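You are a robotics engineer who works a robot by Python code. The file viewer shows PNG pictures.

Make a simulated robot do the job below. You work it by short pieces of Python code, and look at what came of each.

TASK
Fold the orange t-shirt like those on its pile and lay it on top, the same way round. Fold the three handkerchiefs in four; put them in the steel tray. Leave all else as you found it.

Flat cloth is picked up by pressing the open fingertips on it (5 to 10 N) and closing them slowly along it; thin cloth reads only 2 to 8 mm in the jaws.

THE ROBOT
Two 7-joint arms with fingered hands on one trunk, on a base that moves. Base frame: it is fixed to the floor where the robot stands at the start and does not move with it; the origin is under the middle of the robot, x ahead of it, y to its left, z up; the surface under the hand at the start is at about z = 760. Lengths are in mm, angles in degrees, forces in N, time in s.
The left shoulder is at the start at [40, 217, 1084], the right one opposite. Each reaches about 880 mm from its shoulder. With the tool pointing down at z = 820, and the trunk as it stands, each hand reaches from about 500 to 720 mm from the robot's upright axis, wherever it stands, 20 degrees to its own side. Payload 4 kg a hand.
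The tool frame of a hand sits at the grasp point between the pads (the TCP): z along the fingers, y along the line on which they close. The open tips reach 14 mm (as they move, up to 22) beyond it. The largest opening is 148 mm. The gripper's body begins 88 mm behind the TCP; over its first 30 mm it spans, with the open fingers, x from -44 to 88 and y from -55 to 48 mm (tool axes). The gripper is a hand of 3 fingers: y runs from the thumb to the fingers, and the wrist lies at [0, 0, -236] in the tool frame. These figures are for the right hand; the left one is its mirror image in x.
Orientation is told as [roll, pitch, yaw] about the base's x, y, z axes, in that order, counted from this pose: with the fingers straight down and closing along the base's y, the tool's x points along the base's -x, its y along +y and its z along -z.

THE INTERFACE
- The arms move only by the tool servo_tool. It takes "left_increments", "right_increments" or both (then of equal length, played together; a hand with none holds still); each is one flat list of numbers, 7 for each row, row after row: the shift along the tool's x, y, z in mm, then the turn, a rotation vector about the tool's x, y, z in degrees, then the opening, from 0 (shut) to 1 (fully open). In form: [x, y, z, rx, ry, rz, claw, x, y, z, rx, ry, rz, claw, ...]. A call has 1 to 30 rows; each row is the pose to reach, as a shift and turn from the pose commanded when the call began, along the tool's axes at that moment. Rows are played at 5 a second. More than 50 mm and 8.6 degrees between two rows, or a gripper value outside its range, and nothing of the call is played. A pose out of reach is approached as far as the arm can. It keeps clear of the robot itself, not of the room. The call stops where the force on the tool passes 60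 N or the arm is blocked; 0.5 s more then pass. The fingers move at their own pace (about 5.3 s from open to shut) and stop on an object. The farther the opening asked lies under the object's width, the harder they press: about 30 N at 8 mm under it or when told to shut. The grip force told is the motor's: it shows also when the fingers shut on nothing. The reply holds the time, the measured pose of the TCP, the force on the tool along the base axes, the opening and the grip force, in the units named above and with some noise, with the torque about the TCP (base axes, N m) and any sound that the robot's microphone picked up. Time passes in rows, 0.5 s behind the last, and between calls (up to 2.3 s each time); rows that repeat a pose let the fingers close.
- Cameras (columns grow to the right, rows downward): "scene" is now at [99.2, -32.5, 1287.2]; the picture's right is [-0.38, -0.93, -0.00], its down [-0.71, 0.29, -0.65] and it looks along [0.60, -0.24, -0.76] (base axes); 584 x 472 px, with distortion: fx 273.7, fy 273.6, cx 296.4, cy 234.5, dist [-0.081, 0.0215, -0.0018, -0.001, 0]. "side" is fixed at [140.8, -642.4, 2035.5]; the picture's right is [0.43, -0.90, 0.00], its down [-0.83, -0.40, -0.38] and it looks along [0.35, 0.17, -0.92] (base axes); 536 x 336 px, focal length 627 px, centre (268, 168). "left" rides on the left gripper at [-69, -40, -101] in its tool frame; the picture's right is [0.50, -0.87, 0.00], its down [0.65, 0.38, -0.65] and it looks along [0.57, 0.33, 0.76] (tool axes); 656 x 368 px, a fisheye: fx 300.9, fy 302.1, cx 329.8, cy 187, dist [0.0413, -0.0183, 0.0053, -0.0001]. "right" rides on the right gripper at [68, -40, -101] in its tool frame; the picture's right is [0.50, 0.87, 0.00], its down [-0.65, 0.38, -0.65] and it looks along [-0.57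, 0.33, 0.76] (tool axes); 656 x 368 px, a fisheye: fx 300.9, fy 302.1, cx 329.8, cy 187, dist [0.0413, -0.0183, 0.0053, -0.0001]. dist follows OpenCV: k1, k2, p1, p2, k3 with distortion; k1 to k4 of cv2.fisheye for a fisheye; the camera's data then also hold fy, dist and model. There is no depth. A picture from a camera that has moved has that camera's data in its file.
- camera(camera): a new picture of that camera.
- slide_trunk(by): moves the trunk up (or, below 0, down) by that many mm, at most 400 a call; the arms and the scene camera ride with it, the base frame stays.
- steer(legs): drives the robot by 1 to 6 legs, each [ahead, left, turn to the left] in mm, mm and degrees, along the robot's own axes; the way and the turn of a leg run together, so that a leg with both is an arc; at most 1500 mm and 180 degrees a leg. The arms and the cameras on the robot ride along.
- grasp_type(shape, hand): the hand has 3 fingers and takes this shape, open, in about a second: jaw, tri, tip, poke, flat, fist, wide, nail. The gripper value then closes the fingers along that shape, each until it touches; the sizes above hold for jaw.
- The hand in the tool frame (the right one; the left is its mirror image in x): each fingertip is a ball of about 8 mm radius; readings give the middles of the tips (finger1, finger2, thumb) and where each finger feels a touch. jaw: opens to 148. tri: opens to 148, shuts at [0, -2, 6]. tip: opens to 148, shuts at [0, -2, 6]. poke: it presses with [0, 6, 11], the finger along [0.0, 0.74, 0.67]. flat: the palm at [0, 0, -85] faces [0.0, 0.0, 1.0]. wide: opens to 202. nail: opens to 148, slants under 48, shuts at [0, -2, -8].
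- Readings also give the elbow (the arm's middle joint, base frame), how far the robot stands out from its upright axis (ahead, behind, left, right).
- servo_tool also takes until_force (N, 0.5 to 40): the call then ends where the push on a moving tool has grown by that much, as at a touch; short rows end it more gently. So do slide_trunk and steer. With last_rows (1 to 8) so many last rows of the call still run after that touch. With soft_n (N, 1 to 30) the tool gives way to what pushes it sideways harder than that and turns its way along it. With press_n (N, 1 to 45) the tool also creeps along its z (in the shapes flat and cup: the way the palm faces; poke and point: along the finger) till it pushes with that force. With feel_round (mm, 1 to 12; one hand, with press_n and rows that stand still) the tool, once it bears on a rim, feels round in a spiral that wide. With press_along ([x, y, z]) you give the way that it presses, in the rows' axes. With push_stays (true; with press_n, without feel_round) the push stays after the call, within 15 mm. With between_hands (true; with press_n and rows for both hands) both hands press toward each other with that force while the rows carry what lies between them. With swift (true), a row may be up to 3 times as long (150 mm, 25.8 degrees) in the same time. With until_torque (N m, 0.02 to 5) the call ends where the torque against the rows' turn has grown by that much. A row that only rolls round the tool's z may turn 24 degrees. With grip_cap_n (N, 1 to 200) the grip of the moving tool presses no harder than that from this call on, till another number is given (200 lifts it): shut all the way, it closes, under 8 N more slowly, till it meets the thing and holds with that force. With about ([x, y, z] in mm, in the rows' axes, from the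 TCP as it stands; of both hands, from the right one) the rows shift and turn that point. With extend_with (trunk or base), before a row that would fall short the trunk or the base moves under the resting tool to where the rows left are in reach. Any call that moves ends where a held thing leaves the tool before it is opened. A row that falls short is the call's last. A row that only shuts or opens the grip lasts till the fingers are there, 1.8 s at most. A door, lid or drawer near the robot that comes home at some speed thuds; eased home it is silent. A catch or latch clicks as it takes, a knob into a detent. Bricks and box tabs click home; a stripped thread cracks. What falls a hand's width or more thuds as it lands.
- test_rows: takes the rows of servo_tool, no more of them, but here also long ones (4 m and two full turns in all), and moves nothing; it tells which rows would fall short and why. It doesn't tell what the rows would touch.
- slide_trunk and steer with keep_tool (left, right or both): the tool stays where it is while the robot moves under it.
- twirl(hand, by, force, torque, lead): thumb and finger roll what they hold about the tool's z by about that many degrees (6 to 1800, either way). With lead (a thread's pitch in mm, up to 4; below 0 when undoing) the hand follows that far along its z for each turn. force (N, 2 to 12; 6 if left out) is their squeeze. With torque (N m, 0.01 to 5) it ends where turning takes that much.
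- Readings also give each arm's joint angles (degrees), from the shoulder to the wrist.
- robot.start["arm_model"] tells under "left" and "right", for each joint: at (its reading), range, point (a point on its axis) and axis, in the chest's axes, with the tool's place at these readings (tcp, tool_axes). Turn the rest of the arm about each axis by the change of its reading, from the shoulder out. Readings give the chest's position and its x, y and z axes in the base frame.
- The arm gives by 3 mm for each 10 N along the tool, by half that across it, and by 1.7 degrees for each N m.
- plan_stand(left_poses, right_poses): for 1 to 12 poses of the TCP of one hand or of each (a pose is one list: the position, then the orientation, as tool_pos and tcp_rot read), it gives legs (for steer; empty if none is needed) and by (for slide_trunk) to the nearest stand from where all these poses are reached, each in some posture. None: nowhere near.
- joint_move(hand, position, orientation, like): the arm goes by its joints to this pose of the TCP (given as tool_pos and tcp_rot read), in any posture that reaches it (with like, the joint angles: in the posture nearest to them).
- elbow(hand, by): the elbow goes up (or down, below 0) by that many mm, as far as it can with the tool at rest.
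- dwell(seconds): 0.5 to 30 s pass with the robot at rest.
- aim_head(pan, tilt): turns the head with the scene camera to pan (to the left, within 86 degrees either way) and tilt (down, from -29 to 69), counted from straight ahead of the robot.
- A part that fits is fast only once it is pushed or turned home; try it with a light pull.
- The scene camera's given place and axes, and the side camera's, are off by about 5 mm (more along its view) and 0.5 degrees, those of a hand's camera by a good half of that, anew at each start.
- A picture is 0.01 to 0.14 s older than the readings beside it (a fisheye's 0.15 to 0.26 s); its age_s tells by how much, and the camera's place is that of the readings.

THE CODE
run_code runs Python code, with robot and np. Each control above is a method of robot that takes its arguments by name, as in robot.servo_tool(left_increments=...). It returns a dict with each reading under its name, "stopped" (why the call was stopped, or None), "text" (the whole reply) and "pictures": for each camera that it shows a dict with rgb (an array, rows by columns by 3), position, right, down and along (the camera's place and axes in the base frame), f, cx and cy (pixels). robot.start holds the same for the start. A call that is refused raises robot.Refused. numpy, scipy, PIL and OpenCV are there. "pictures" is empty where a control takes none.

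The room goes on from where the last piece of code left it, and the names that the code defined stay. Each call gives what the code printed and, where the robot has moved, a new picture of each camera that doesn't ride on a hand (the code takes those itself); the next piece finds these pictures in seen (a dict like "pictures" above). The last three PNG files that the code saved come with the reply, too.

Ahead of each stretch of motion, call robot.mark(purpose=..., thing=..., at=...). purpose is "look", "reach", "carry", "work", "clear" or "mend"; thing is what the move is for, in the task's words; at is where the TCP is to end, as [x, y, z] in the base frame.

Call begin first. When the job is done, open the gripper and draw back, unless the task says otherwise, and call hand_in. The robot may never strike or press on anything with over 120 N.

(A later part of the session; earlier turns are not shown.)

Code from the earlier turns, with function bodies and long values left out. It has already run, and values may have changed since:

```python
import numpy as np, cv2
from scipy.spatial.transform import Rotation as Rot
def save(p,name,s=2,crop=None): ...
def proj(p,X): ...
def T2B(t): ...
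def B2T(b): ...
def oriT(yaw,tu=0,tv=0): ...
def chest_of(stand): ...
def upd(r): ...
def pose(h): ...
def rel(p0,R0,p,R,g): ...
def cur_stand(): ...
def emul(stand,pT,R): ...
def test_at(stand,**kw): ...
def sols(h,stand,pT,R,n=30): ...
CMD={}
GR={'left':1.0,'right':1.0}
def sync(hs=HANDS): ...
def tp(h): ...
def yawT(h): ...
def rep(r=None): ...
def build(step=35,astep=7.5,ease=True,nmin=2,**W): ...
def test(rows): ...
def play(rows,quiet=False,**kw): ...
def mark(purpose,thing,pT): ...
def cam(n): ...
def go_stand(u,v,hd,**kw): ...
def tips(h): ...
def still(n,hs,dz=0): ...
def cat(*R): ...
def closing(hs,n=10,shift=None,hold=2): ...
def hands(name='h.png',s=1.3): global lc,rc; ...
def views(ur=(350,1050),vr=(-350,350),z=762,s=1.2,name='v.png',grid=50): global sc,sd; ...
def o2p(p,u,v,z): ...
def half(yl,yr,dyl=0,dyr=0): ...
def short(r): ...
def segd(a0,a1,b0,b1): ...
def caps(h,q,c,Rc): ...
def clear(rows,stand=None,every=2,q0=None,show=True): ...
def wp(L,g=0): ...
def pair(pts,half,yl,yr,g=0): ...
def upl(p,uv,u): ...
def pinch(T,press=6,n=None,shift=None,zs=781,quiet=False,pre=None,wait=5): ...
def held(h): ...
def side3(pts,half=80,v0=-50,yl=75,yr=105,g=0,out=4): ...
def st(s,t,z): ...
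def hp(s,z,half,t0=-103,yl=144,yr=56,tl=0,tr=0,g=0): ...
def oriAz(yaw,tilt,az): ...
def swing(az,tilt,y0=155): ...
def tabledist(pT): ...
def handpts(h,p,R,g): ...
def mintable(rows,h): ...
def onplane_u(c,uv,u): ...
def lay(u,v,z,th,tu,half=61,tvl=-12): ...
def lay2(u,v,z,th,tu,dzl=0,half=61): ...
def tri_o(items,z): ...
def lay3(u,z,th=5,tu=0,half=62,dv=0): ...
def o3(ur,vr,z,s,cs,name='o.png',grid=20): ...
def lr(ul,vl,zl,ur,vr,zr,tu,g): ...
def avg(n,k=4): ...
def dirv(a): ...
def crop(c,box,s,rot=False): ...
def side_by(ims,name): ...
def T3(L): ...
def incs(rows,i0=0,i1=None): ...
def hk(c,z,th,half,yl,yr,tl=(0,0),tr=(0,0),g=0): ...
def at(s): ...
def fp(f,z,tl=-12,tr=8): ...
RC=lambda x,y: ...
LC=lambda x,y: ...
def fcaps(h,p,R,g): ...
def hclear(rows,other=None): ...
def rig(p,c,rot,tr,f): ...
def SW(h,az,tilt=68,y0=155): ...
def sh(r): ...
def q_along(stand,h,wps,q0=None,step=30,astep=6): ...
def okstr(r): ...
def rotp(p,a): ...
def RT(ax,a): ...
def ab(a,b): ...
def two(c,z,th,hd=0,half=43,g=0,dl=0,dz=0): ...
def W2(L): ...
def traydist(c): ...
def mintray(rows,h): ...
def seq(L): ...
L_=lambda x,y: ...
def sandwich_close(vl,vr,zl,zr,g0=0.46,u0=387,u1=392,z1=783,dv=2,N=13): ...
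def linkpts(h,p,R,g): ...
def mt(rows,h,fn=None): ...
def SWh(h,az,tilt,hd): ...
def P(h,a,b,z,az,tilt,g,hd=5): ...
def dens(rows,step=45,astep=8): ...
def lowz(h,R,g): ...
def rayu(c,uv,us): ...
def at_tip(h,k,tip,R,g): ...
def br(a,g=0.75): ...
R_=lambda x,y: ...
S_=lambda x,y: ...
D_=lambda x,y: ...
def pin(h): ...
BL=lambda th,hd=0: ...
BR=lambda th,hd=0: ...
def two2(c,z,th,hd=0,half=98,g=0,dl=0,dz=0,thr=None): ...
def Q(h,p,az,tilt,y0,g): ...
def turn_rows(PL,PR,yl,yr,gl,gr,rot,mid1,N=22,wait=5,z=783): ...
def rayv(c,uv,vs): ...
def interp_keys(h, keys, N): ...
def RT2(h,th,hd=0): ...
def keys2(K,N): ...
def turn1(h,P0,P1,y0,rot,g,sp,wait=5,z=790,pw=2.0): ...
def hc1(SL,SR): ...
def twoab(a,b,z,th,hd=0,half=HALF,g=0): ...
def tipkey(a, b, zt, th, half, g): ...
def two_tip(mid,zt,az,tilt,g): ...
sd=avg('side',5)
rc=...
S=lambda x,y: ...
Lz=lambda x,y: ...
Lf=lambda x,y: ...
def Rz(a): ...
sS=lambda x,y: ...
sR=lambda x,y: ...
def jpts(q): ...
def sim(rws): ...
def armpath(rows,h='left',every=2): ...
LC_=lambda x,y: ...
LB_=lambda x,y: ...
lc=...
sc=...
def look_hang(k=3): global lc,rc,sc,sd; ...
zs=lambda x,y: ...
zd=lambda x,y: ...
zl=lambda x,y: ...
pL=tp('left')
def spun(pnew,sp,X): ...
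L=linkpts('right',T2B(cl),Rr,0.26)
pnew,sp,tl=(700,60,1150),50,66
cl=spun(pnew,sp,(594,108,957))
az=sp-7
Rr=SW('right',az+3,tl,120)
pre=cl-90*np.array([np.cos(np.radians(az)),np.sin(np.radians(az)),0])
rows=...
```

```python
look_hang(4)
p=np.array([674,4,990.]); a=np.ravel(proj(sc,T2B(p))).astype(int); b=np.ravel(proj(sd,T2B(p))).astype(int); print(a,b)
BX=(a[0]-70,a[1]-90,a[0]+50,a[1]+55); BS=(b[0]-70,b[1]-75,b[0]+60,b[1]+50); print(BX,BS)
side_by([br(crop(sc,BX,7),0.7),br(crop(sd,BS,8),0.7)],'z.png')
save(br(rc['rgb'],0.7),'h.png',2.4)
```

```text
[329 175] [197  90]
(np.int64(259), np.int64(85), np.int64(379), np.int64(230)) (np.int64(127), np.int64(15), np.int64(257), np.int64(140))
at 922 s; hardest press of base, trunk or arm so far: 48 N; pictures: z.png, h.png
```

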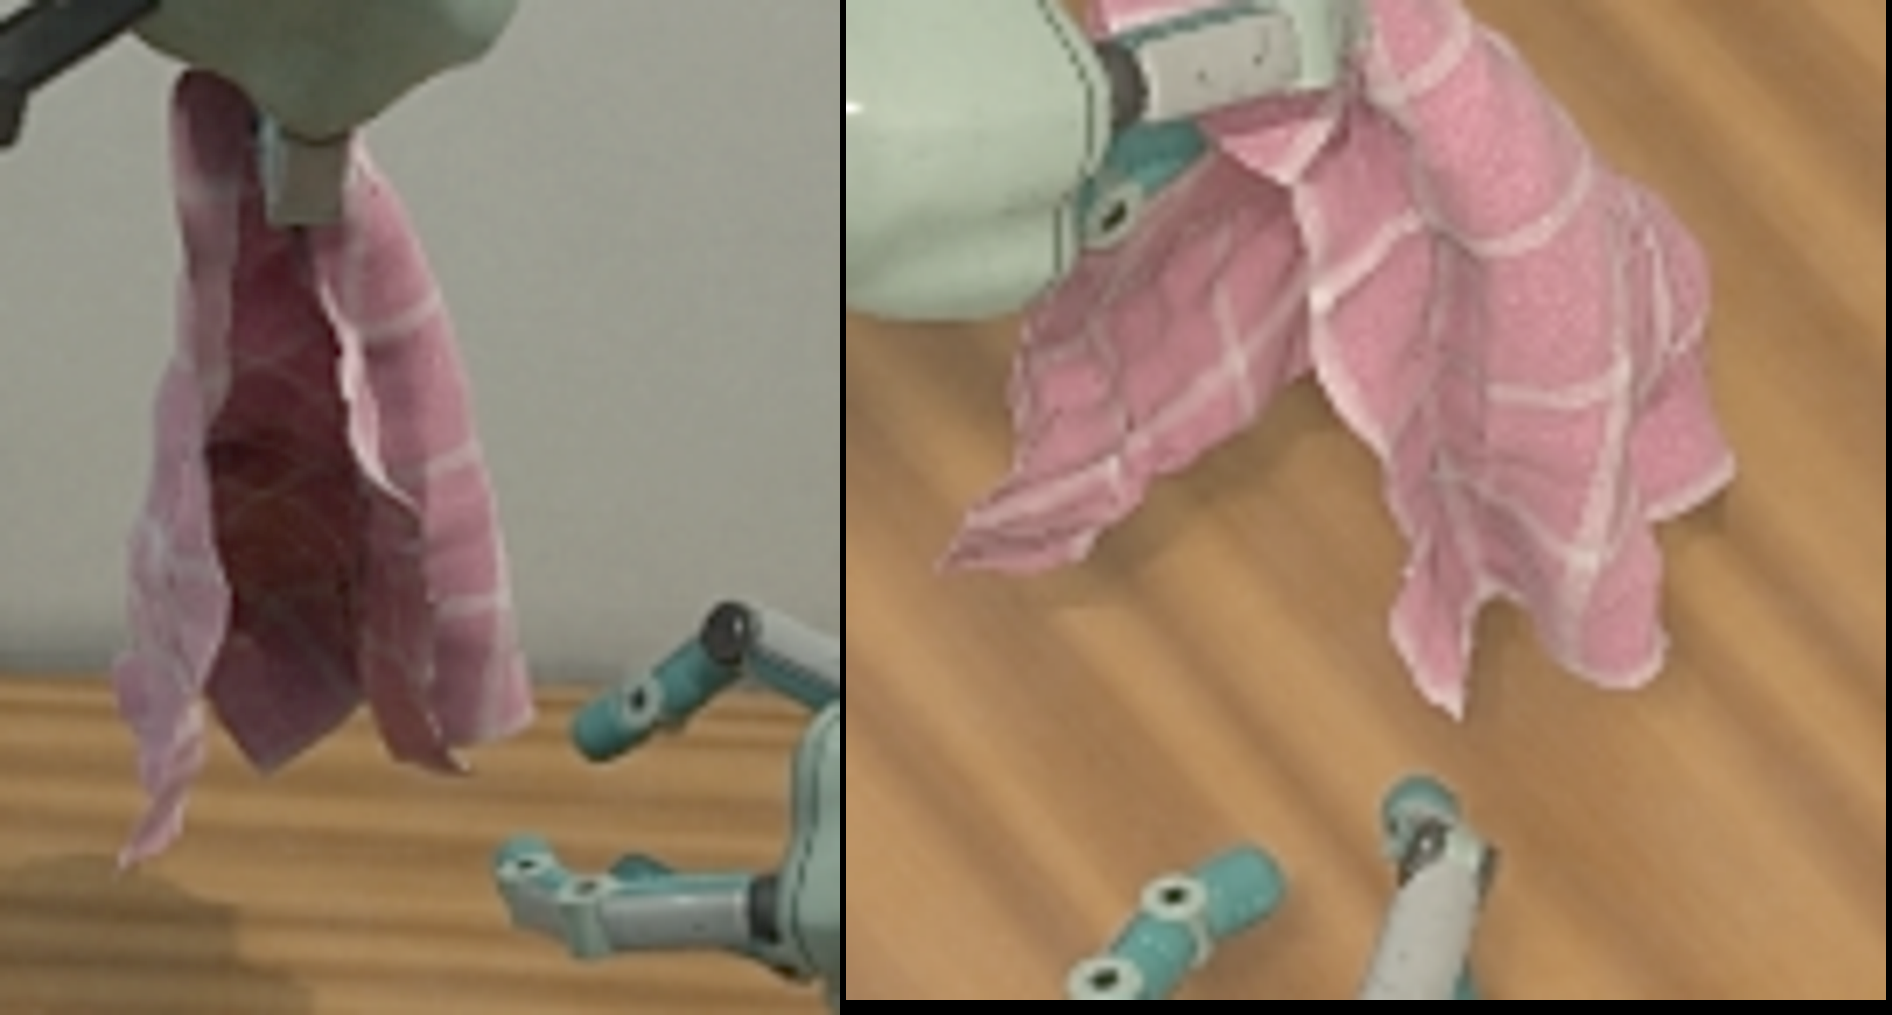

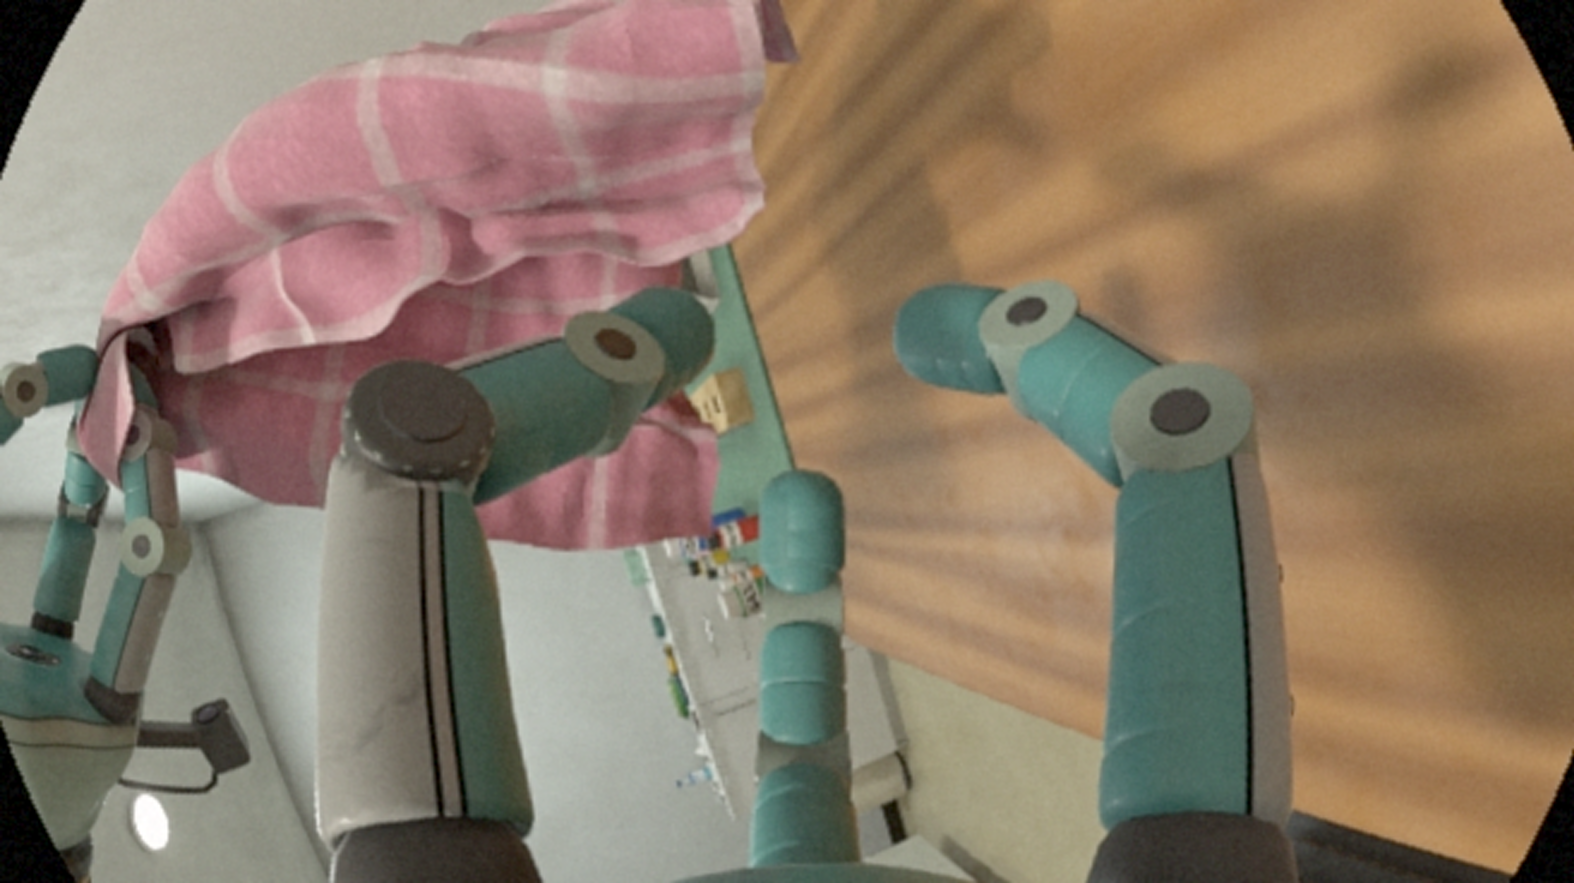

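```python
zs=lambda x,y:(259+x/7-0.43,85+y/7-0.43); zd=lambda x,y:(127+(x-846)/8-0.44,15+y/8-0.44)
print('CA',T3([(sc,zs(470,772)),(sd,zd(1460,718)),(rc,Lf(765,200))]),T3([(sd,zd(1460,718)),(rc,Lf(765,200))]))
print('hem bulge',T3([(sd,zd(1392,620)),(rc,Lf(668,265))]))
print('hem s4',T3([(sd,zd(1410,570)),(rc,Lf(605,250))]))
print('hem s3',T3([(sd,zd(1385,455)),(rc,Lf(440,280)),(sc,zs(415,508))]))
print('bottom 1',T3([(sd,zd(1468,630)),(rc,Lf(748,172))]),T3([(sd,zd(1468,630)),(sc,zs(415,762))]))
print('valley',T3([(sd,zd(1490,595)),(rc,Lf(742,150))]),T3([(sd,zd(1490,595)),(sc,zs(388,757))]))
print('bulge',T3([(sd,zd(1590,680)),(rc,Lf(762,80))]),T3([(sd,zd(1660,660)),(sc,zs(533,722))]))
print('bulge s4',T3([(sd,zd(1585,560)),(rc,Lf(555,78)),(sc,zs(495,603))]))
side_by([br(crop(rc,(220,0,350,130),7),0.7),br(crop(sd,(180,60,240,115),16),0.7)],'z.png')
```

```text
CA (array([679.,   5., 934.]), [3.8, 3.4, 1.1]) (array([677.,   1., 935.]), [0.5, 0.5])
hem bulge (array([674.,  22., 958.]), [1.9, 1.9])
hem s4 (array([682.,  23., 973.]), [1.9, 1.9])
hem s3 (array([ 687.,   29., 1020.]), [3.0, 4.0, 6.0])
bottom 1 (array([696.,  22., 929.]), [1.1, 1.1]) (array([698.,  24., 928.]), [1.3, 1.3])
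valley (array([706.,  28., 927.]), [1.8, 1.8]) (array([711.,  33., 920.]), [1.9, 1.9])
bulge (array([708.,  -8., 929.]), [2.7, 2.7]) (array([728., -16., 927.]), [0.6, 0.6])
bulge s4 (array([718.,  -2., 977.]), [3.5, 1.0, 3.1])
at 922 s; hardest press of base, trunk or arm so far: 48 N; pictures: z.png
```

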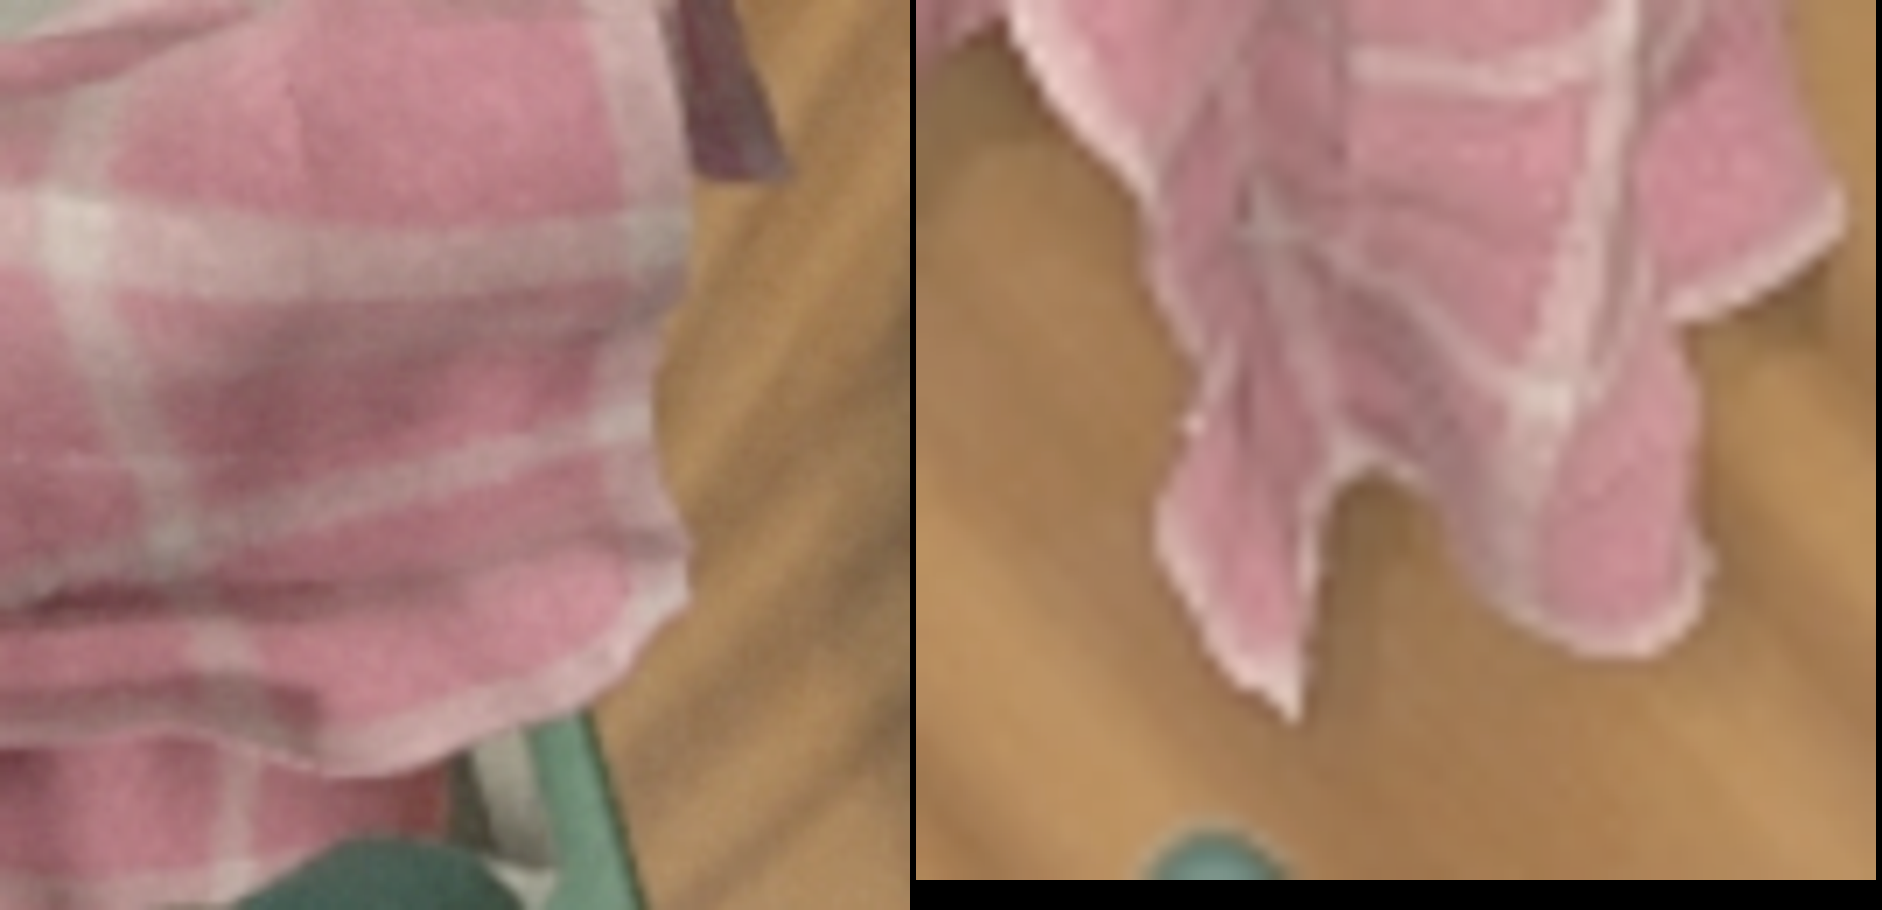

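```python
sync(); GR['left']=0; GR['right']=0.26
Rr=SW('right',45,69,120); tgt=np.array([689,22,957.]); dr=np.array([np.cos(np.radians(52)),np.sin(np.radians(52)),0])
rows=build(step=11,right=[(list(tgt-45*dr),Rr,0.28),(list(tgt),Rr,0.27)])
L=linkpts('right',T2B(tgt),Rr,0.27); print({k:L[k][0].round(0).tolist() for k in ('t0','t1','t2','d0','d1','d2')})
if test(rows):
    r=play(rows)
    look_hang(2)
    side_by([br(crop(rc,(180,0,460,280),3.2),0.7),br(crop(sd,(170,50,245,125),12),0.7)],'z.png')
    save(br(crop(sc,(280,140,370,225),10),0.7),'y.png',1)
```

```text
{'t0': [709.0, 22.0, 977.0], 't1': [697.0, 10.0, 932.0], 't2': [673.0, 46.0, 955.0], 'd0': [703.0, 7.0, 994.0], 'd1': [685.0, -10.0, 930.0], 'd2': [652.0, 41.0, 962.0]}
test 11 rows: every row is in reach
  | right joints allow a turn about the tool's z of: [180.0, -270.0]
  | hardest press of base, trunk or arm so far: 48 N
L T [ 700.6   61.  1149.3] yaw 168.0 zT [ 0.85  0.07 -0.53] F [ 1.  -0.9  2.1] w 12.1 gf 30.7 q [129, 10, -110, 88, -134, 84, 124]
R T [689.2  22.2 957. ] yaw 77.3 zT [ 0.66  0.66 -0.36] F [-0.8 -4.2 -3.9] w 39.8 gf 0.0 q [64, 32, -57, 103, -144, 53, 37]
t 924.9 stand [  40.7   44.2   -0.1 1076.5]
at 925 s; hardest press of base, trunk or arm so far: 48 N; pictures: scene, side, z.png, y.png
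```

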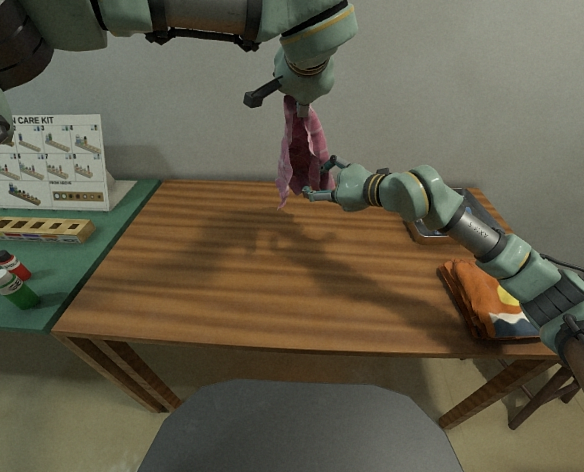

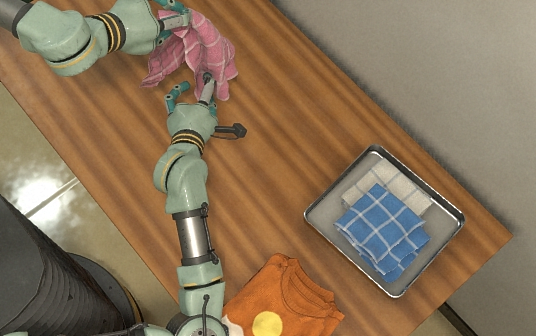

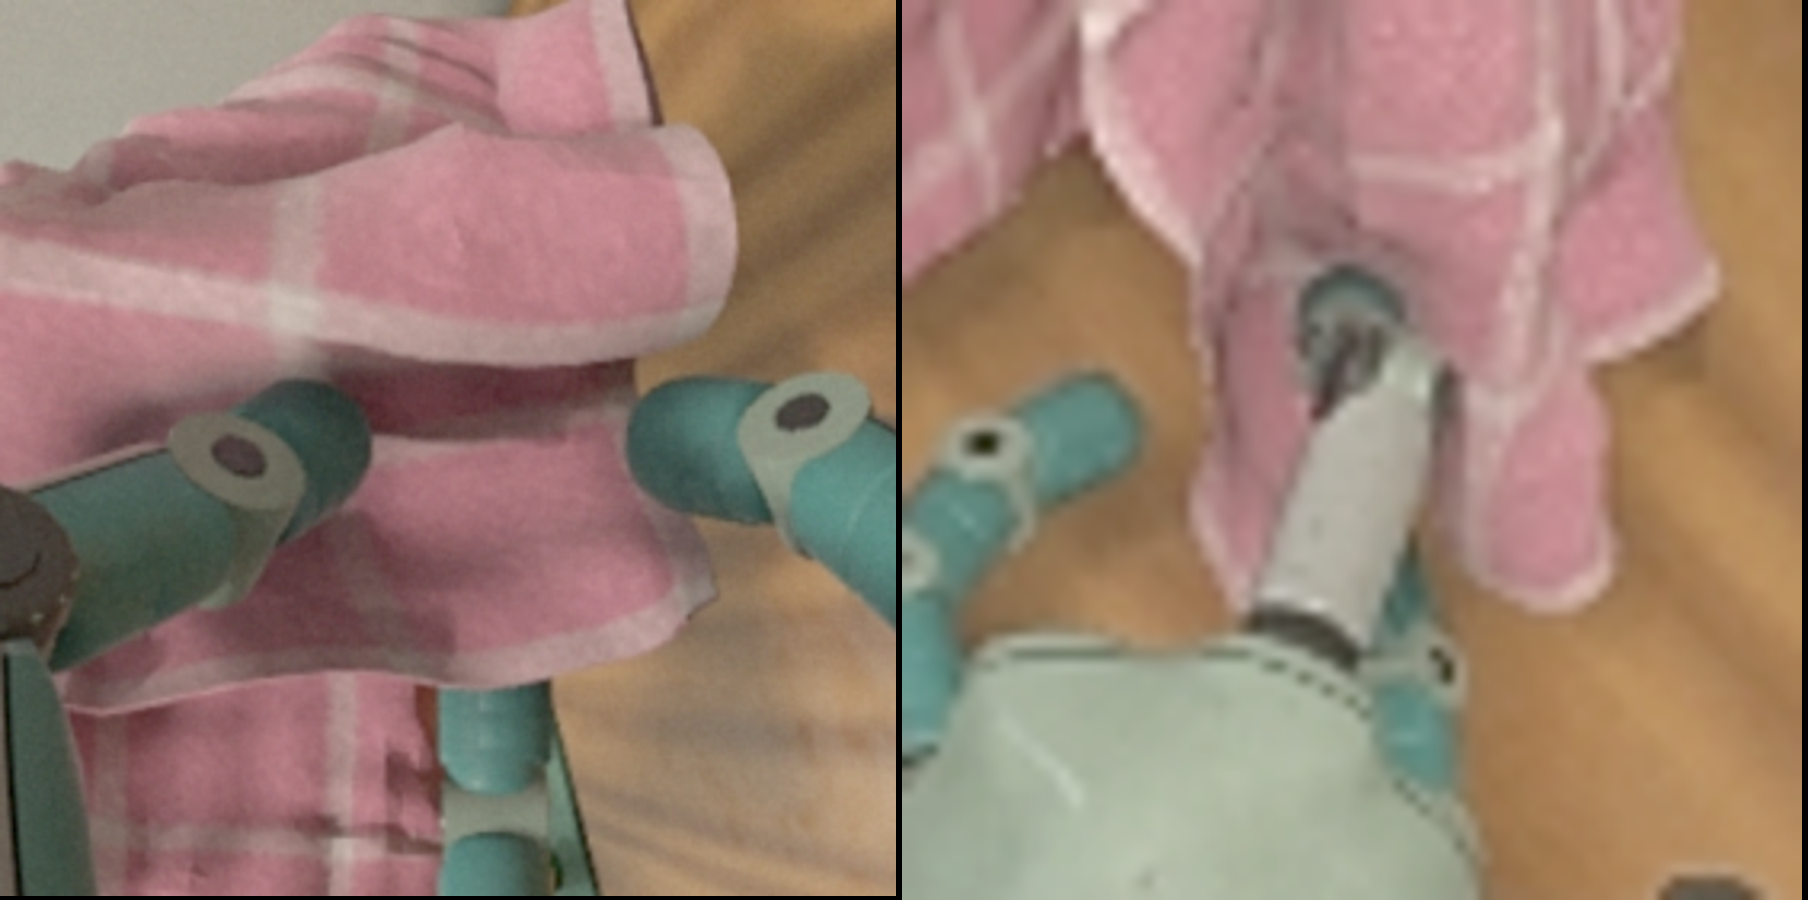

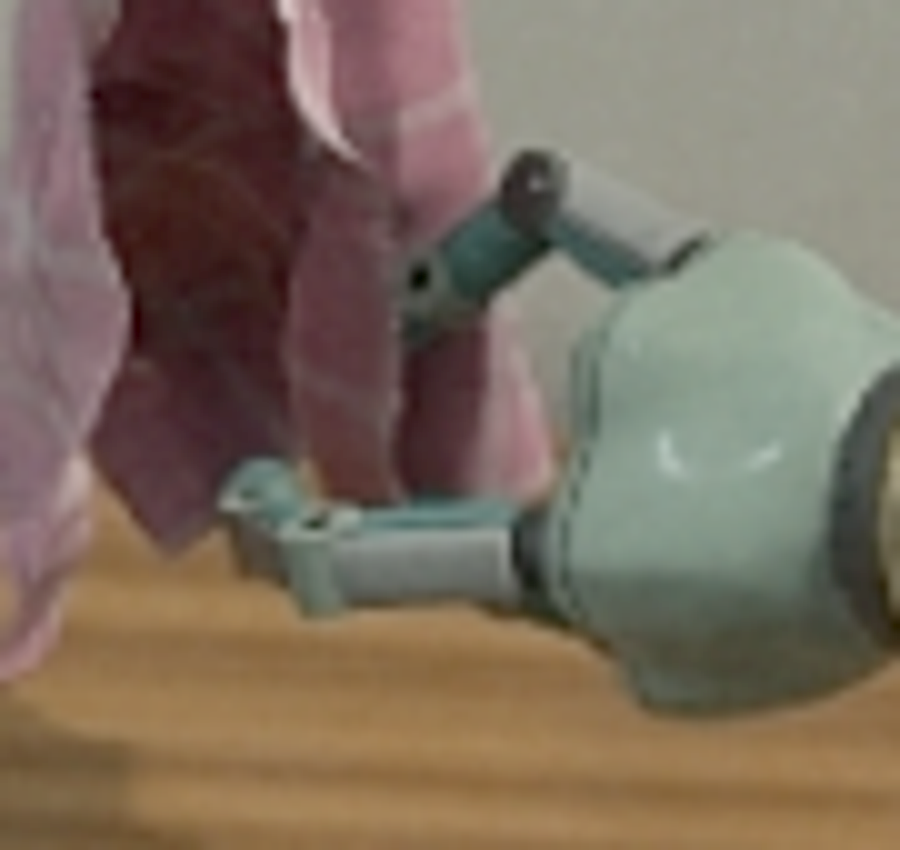

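```python
rows={'right':interp_keys('right',[(8,tgt+[-2,0,-1],Rr,0.0)],11)}
r=play(rows)
look_hang(2)
side_by([br(crop(rc,(180,0,460,280),3.2),0.7),br(crop(sd,(170,50,245,125),12),0.7)],'z.png')
```

```text
| left_mean force: [0.65, -1.21, 2.03]
  | right_mean force: [-2.46, -3.76, -4.4]
  | right joints allow a turn about the tool's z of: [180.0, -270.0]
  | hardest press of base, trunk or arm so far: 48 N
L T [ 700.6   61.  1149.3] yaw 168.0 zT [ 0.85  0.07 -0.53] F [ 1.1 -1.   2. ] w 12.1 gf 30.1 q [129, 10, -110, 88, -134, 84, 124]
R T [687.5  22.4 956.1] yaw 77.3 zT [ 0.66  0.66 -0.36] F [-0.9 -4.5 -4.4] w 8.6 gf 29.8 q [64, 32, -57, 104, -144, 53, 37]
t 928.8 stand [  40.7   44.2   -0.1 1076.5]
at 929 s; hardest press of base, trunk or arm so far: 48 N; pictures: scene, side, z.png
```

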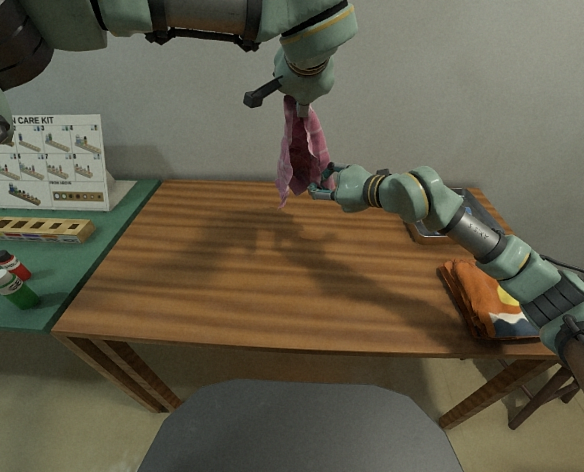

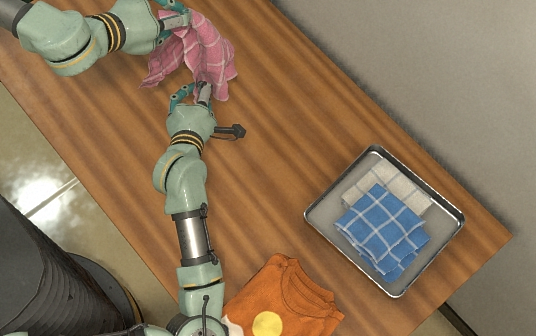

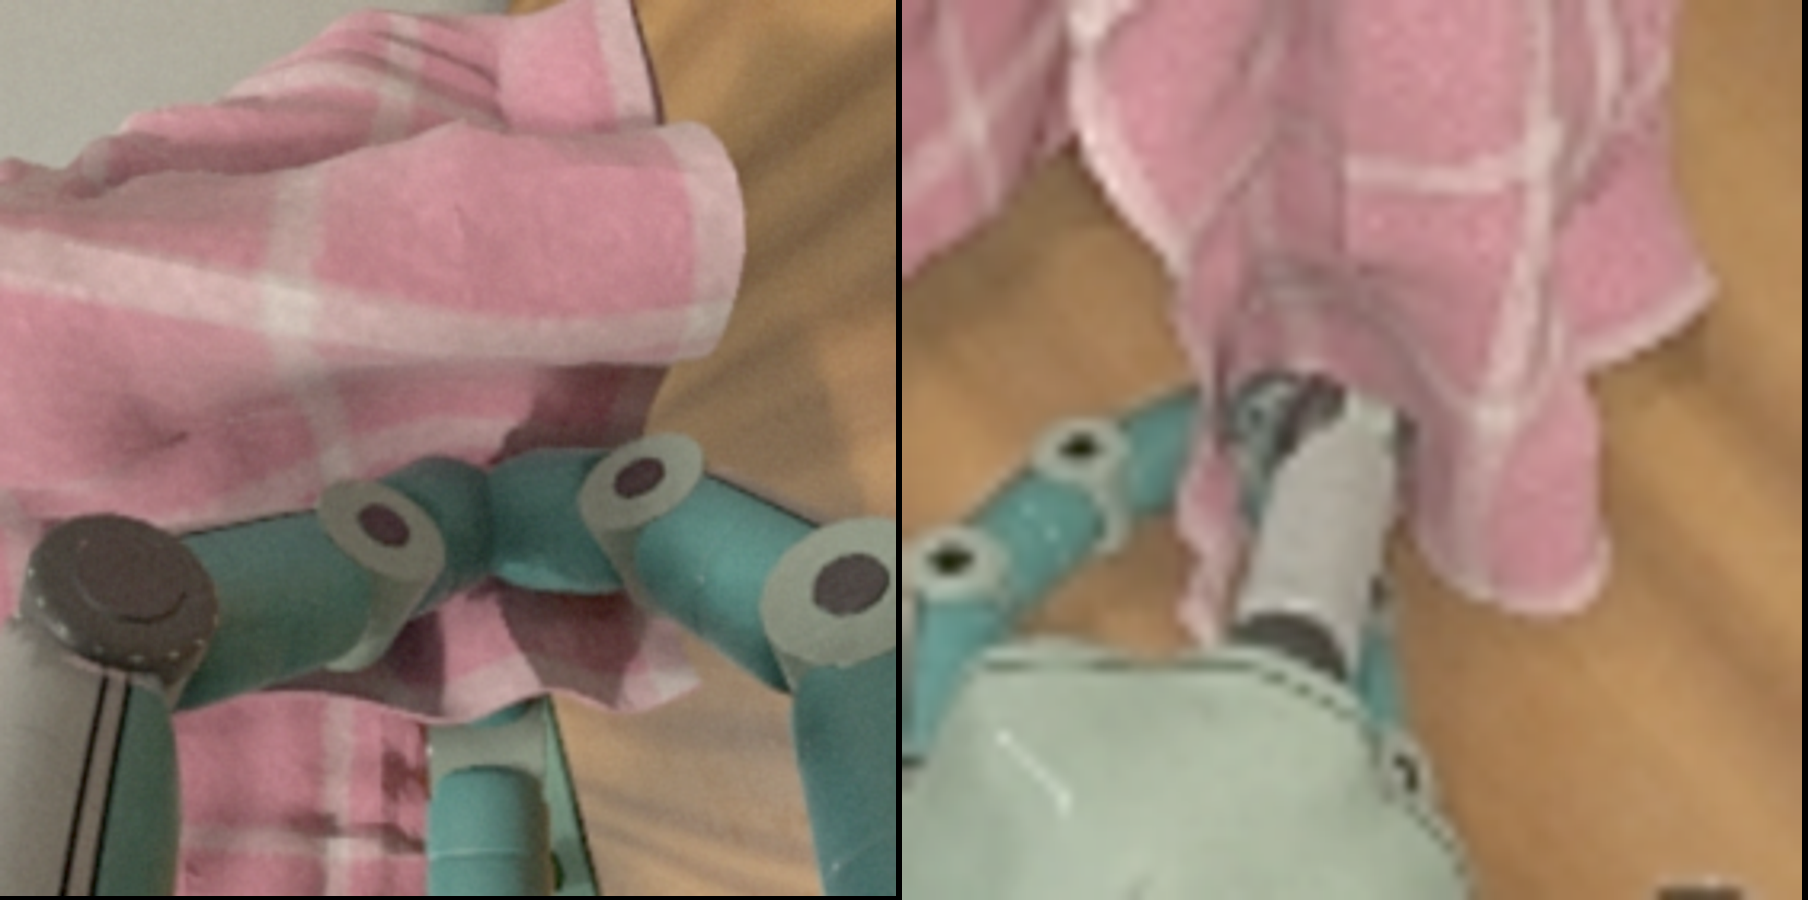

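```python
sync(); GR['left']=GR['right']=0
from scipy.spatial.transform import Slerp
PBL=SW('left',62,55,156); PBR=SW('right',20,62,30)
def pk(c,z,th,half,hd=0,g=0,dl=0,dz=0,thr=None):
    # poses with the pinch points at c +- half
    n=np.array([-np.sin(np.radians(hd)),np.cos(np.radians(hd))]); f=np.array([n[1],-n[0]]); c=np.array(c,float); out=[]
    for h,s,B,t in (('left',1,PBL,th),('right',-1,PBR,th if thr is None else thr)):
        R=RT([0,0,1],hd)@RT([0,1,0],t)@B; p=np.array(list(c+s*half*n+s*dl*f)+[z+s*dz])-6*B2T(R[:,2]); out.append((list(p),R,g))
    return tuple(out)
pl,pr=pin('left'),pin('right'); print(pl.round(0),pr.round(0),np.linalg.norm(pl-pr))
m0=(pl+pr)/2; d0=(pl-pr)/np.linalg.norm(pl-pr); m1=np.array([660,44,1085.]); d1=np.array([0,1,0.]); N=20
om=np.arccos(d0@d1); SL=Slerp([0,1],Rot.from_matrix([CMD['left'][1],PBL]))
rows={'left':[],'right':[]}
for i in range(N):
    f=0.5-0.5*np.cos(np.pi*(i+1)/N); d=(np.sin((1-f)*om)*d0+np.sin(f*om)*d1)/np.sin(om); m=m0+(m1-m0)*f; hl=97.5-5*np.sin(np.pi*f)
    Rl=SL(f).as_matrix(); Rr_=SW('right',45+(20-45)*f,69+(62-69)*f,120-90*f)
    rows['left'].append((T2B(m+hl*d-6*B2T(Rl[:,2])),Rl,0)); rows['right'].append((T2B(m-hl*d-6*B2T(Rr_[:,2])),Rr_,0))
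rows=dens(rows,step=30,astep=8); print(len(rows['left'])); test(rows); clear(rows); hclear(rows); spread=rows
# the later path
later=dens(cat(spread,seq([pk((700,44),1035,10,100),pk((640,44),975,10,100),pk((560,44),905,15,100),pk((530,44),874,35,100),pk((590,44),850,58,100),pk((635,44),795,78,100)])),step=60,astep=20)
n=len(spread['left']); sub={h:later[h][n-1:] for h in later}
clear(later); test(sub)
```

```text
[ 706.   61. 1146.] [691.  26. 954.] 195.8736962569859
20
test 20 rows: every row is in reach
clearance (101, 0, 'palm', 'palm') ik err 0.5 {'left': [107, 43, -90, 87, -75, 58, 29], 'right': [104, 40, -86, 115, -150, 77, -16]}
hand clearance (110, 0, 5, 6)
clearance (101, 0, 'palm', 'palm') ik err 49.5 {'left': [79, 6, -112, 4, -67, 136, -11], 'right': [88, 12, -102, 37, -93, 108, -79]}
test 13 rows: left hand would fall short: row 13 (row 13: the arm is stretched; short by 32.0 mm and 9.0 degrees; no clear posture reaches the last pose from here; it does with the base 100.0 mm ahead and 0.0 to the left; it does with the tool turned by [12.0, -26.0, 8.0] degrees about the base axes; with extend_with the robot looks for a place from which the rows are in reach)
at 929 s; hardest press of base, trunk or arm so far: 48 N; pictures: scene, side
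```

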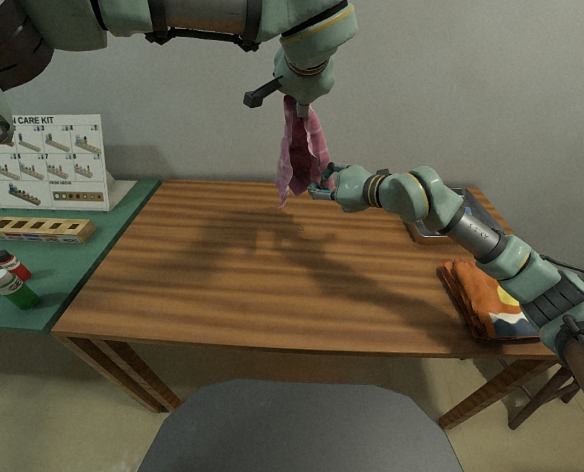

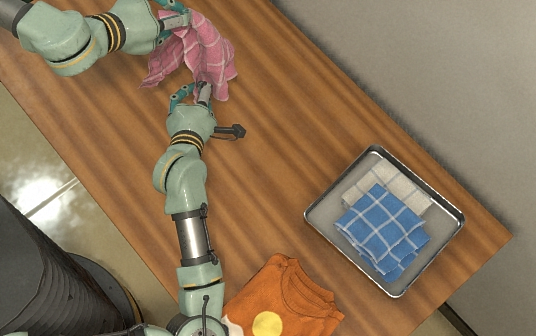

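```python
mark('work','pink handkerchief',[657,146,1088])
r=play(spread)
look_hang(1)
```

```text
| left joints allow a turn about the tool's z of: [200.0, -180.0]
  | right joints allow a turn about the tool's z of: [210.0, -220.0]
  | hardest press of base, trunk or arm so far: 48 N
L T [ 657.1  146.4 1089.1] yaw 103.9 zT [ 0.39 -0.72 -0.57] F [ 0.9 -1.1 -0.5] w 12.0 gf 30.8 q [106, 44, -88, 88, -77, 58, 30]
R T [ 655.2  -56.1 1087.3] yaw -175.4 zT [ 0.83  0.3  -0.47] F [ 0.3 -5.1 -3.4] w 8.8 gf 30.2 q [104, 41, -85, 116, -150, 78, -16]
t 934.2 stand [  40.7   44.2   -0.1 1076.8]
at 935 s; hardest press of base, trunk or arm so far: 48 N; pictures: scene, side
```

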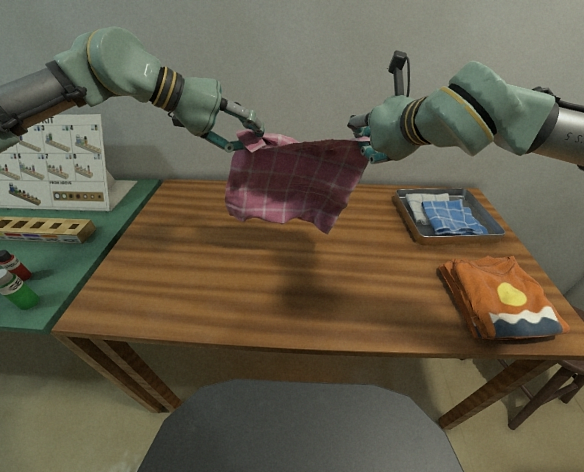

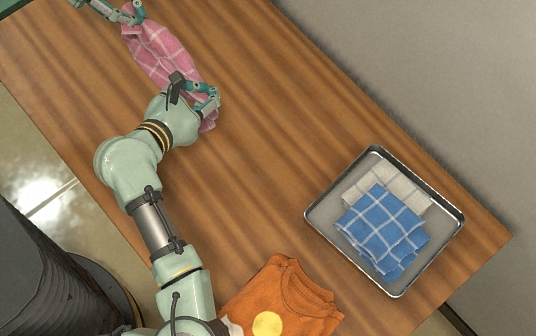

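```python
look_hang(3)
side_by([br(crop(sc,(205,100,405,270),5),0.7),br(crop(sd,(90,0,270,170),5),0.7)],'z.png')
save(br(np.hstack([lc['rgb'],rc['rgb']]),0.65),'h.png',1.5)
```

```text
at 935 s; hardest press of base, trunk or arm so far: 48 N; pictures: z.png, h.png
```

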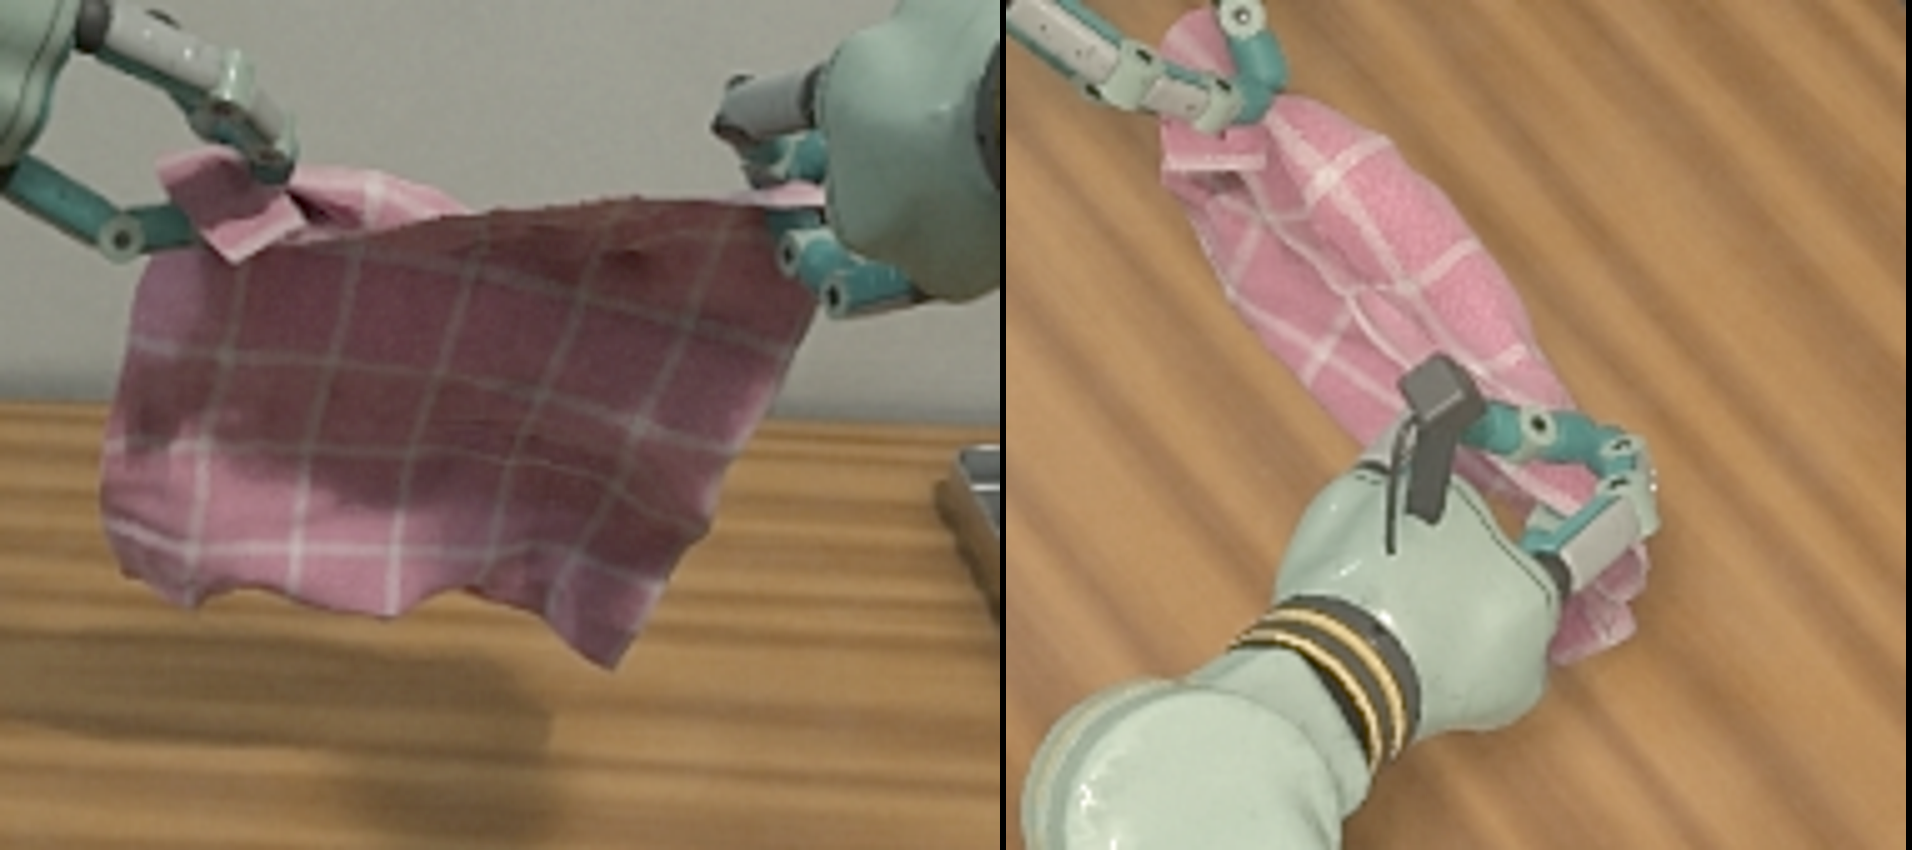

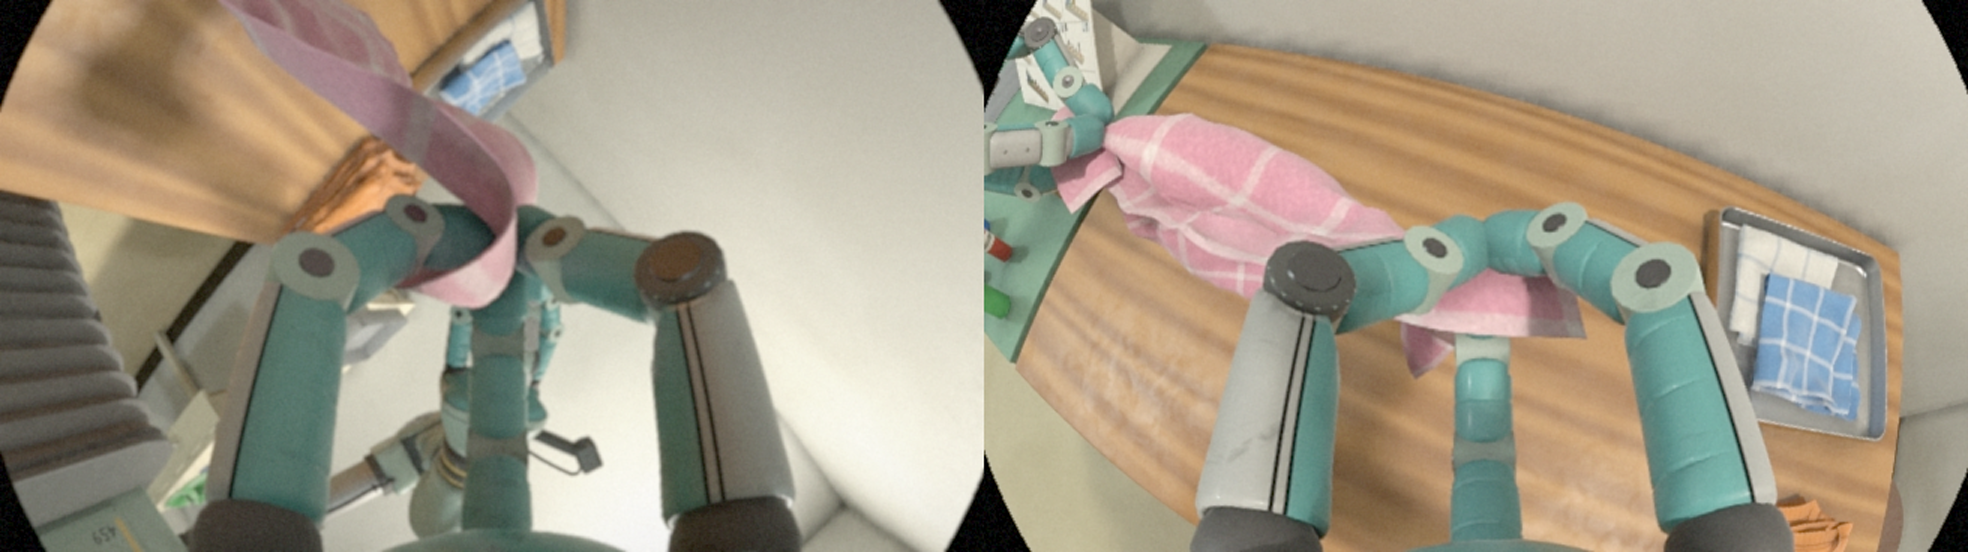

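```python
sync(); GR['left']=GR['right']=0
def pk2(c,z,RL_,RR_,half,dl=0,dz=0,g=0):
    return tuple((list(np.array([c[0]+s*dl,c[1]+s*half,z+s*dz])-6*B2T(R[:,2])),R,g) for s,R in ((1,RL_),(-1,RR_)))
for rt,raz,ue in ((48,20,430),(42,22,430),(45,25,450)):
    L=[pk2((735,44),1065,SW('left',66,55,156),SW('right',20,58,30),99,2,-4),pk2((700,44),1005,SW('left',68,55,156),SW('right',20,55,30),100,3,-5),pk2((560,44),890,SW('left',72,55,156),SW('right',raz,rt+2,30),100,6,-4),pk2((ue+40,44),815,SW('left',76,55,154),SW('right',raz,rt,30),100,8),pk2((ue,44),784,SW('left',78,55,152),SW('right',raz,rt,30),100,8)]
    rows=build(step=24,astep=6,**W2(L)); print(rt,raz,ue,len(rows['left'])); test(rows); clear(rows); print(mt(rows,'left',tabledist)[-40:],'|',mt(rows,'right',tabledist)[-40:]); armpath(rows,'left',30); armpath(rows,'right',30)
```

```text
48 20 430 24
test 24 rows: right hand would fall short: row 15, 16, 17, 18, 19, 20, 21, 22, 23, 24 (row 15: joint 5 at its end (1 is at the shoulder); short by 18.0 mm and 0.0 degrees; the last pose is in reach with the trunk moved by 100.0 mm; with extend_with the robot looks for a place from which the rows are in reach)
clearance (142, 0, 'palm', 'palm') ik err 100.6 {'left': [72, 62, -100, 124, -93, 25, 25], 'right': [88, 49, -106, 143, -163, 84, 0]}
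d1:77 d1:64 d1:50 d1:37 d1:23 d1:12 d1:7 | 2:84 t2:69 t2:54 t2:39 t2:25 t2:15 t2:10
elbow/wrist [([363, 480, 1155], [580, 317, 1224], np.float64(0.0)), ([266, 569, 1009], [397, 338, 923], np.float64(0.2))]
[  72.   62. -100.  124.  -93.   25.   25.]
elbow/wrist [([371, -382, 1151], [473, -127, 1199], np.float64(0.0)), ([344, -425, 1071], [358, -155, 1003], np.float64(107.9))]
[  91.   48. -110.  140. -160.   79.    1.]
42 22 430 24
test 24 rows: right hand would fall short: row 18, 19, 20, 21, 22, 23, 24 (row 18: joint 5 at its end (1 is at the shoulder); short by 16.0 mm and 0.0 degrees; the last pose is in reach with the trunk moved by 100.0 mm; with extend_with the robot looks for a place from which the rows are in reach)
clearance (142, 0, 'palm', 'palm') ik err 74.6 {'left': [72, 62, -100, 124, -93, 25, 25], 'right': [91, 44, -111, 143, -163, 87, 4]}
d1:77 d1:64 d1:50 d1:37 d1:23 d1:12 d1:7 | 2:84 t2:69 t2:54 t2:40 t2:26 t2:15 t2:11
elbow/wrist [([363, 480, 1155], [580, 317, 1224], np.float64(0.0)), ([266, 569, 1009], [397, 338, 923], np.float64(0.2))]
[  72.   62. -100.  124.  -93.   25.   25.]
elbow/wrist [([371, -382, 1151], [473, -127, 1199], np.float64(0.0)), ([365, -402, 1071], [355, -131, 1002], np.float64(81.0))]
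[  91.   43. -110.  140. -160.   84.    2.]
45 25 450 23
test 23 rows: right hand would fall short: row 17, 18, 19, 20, 21, 22, 23 (row 17: joint 5 at its end (1 is at the shoulder); short by 18.0 mm and 0.0 degrees; the last pose is in reach with the trunk moved by 50.0 mm; with extend_with the robot looks for a place from which the rows are in reach)
clearance (142, 0, 'palm', 'palm') ik err 67.2 {'left': [71, 60, -98, 121, -87, 27, 19], 'right': [76, 52, -94, 143, -163, 82, -12]}
d1:84 d1:68 d1:52 d1:37 d1:23 d1:12 d1:7 | 2:92 t2:74 t2:56 t2:40 t2:25 t2:15 t2:10
elbow/wrist [([364, 480, 1155], [580, 317, 1224], np.float64(0.0)), ([275, 563, 1006], [417, 338, 923], np.float64(0.2))]
[ 71.  60. -98. 121. -88.  27.  19.]
elbow/wrist [([371, -382, 1151], [473, -127, 1199], np.float64(0.0)), ([322, -441, 1022], [356, -165, 994], np.float64(73.4))]
[  77.   52.  -95.  140. -160.   78.  -12.]
at 935 s; hardest press of base, trunk or arm so far: 48 N; pictures: scene, side
```

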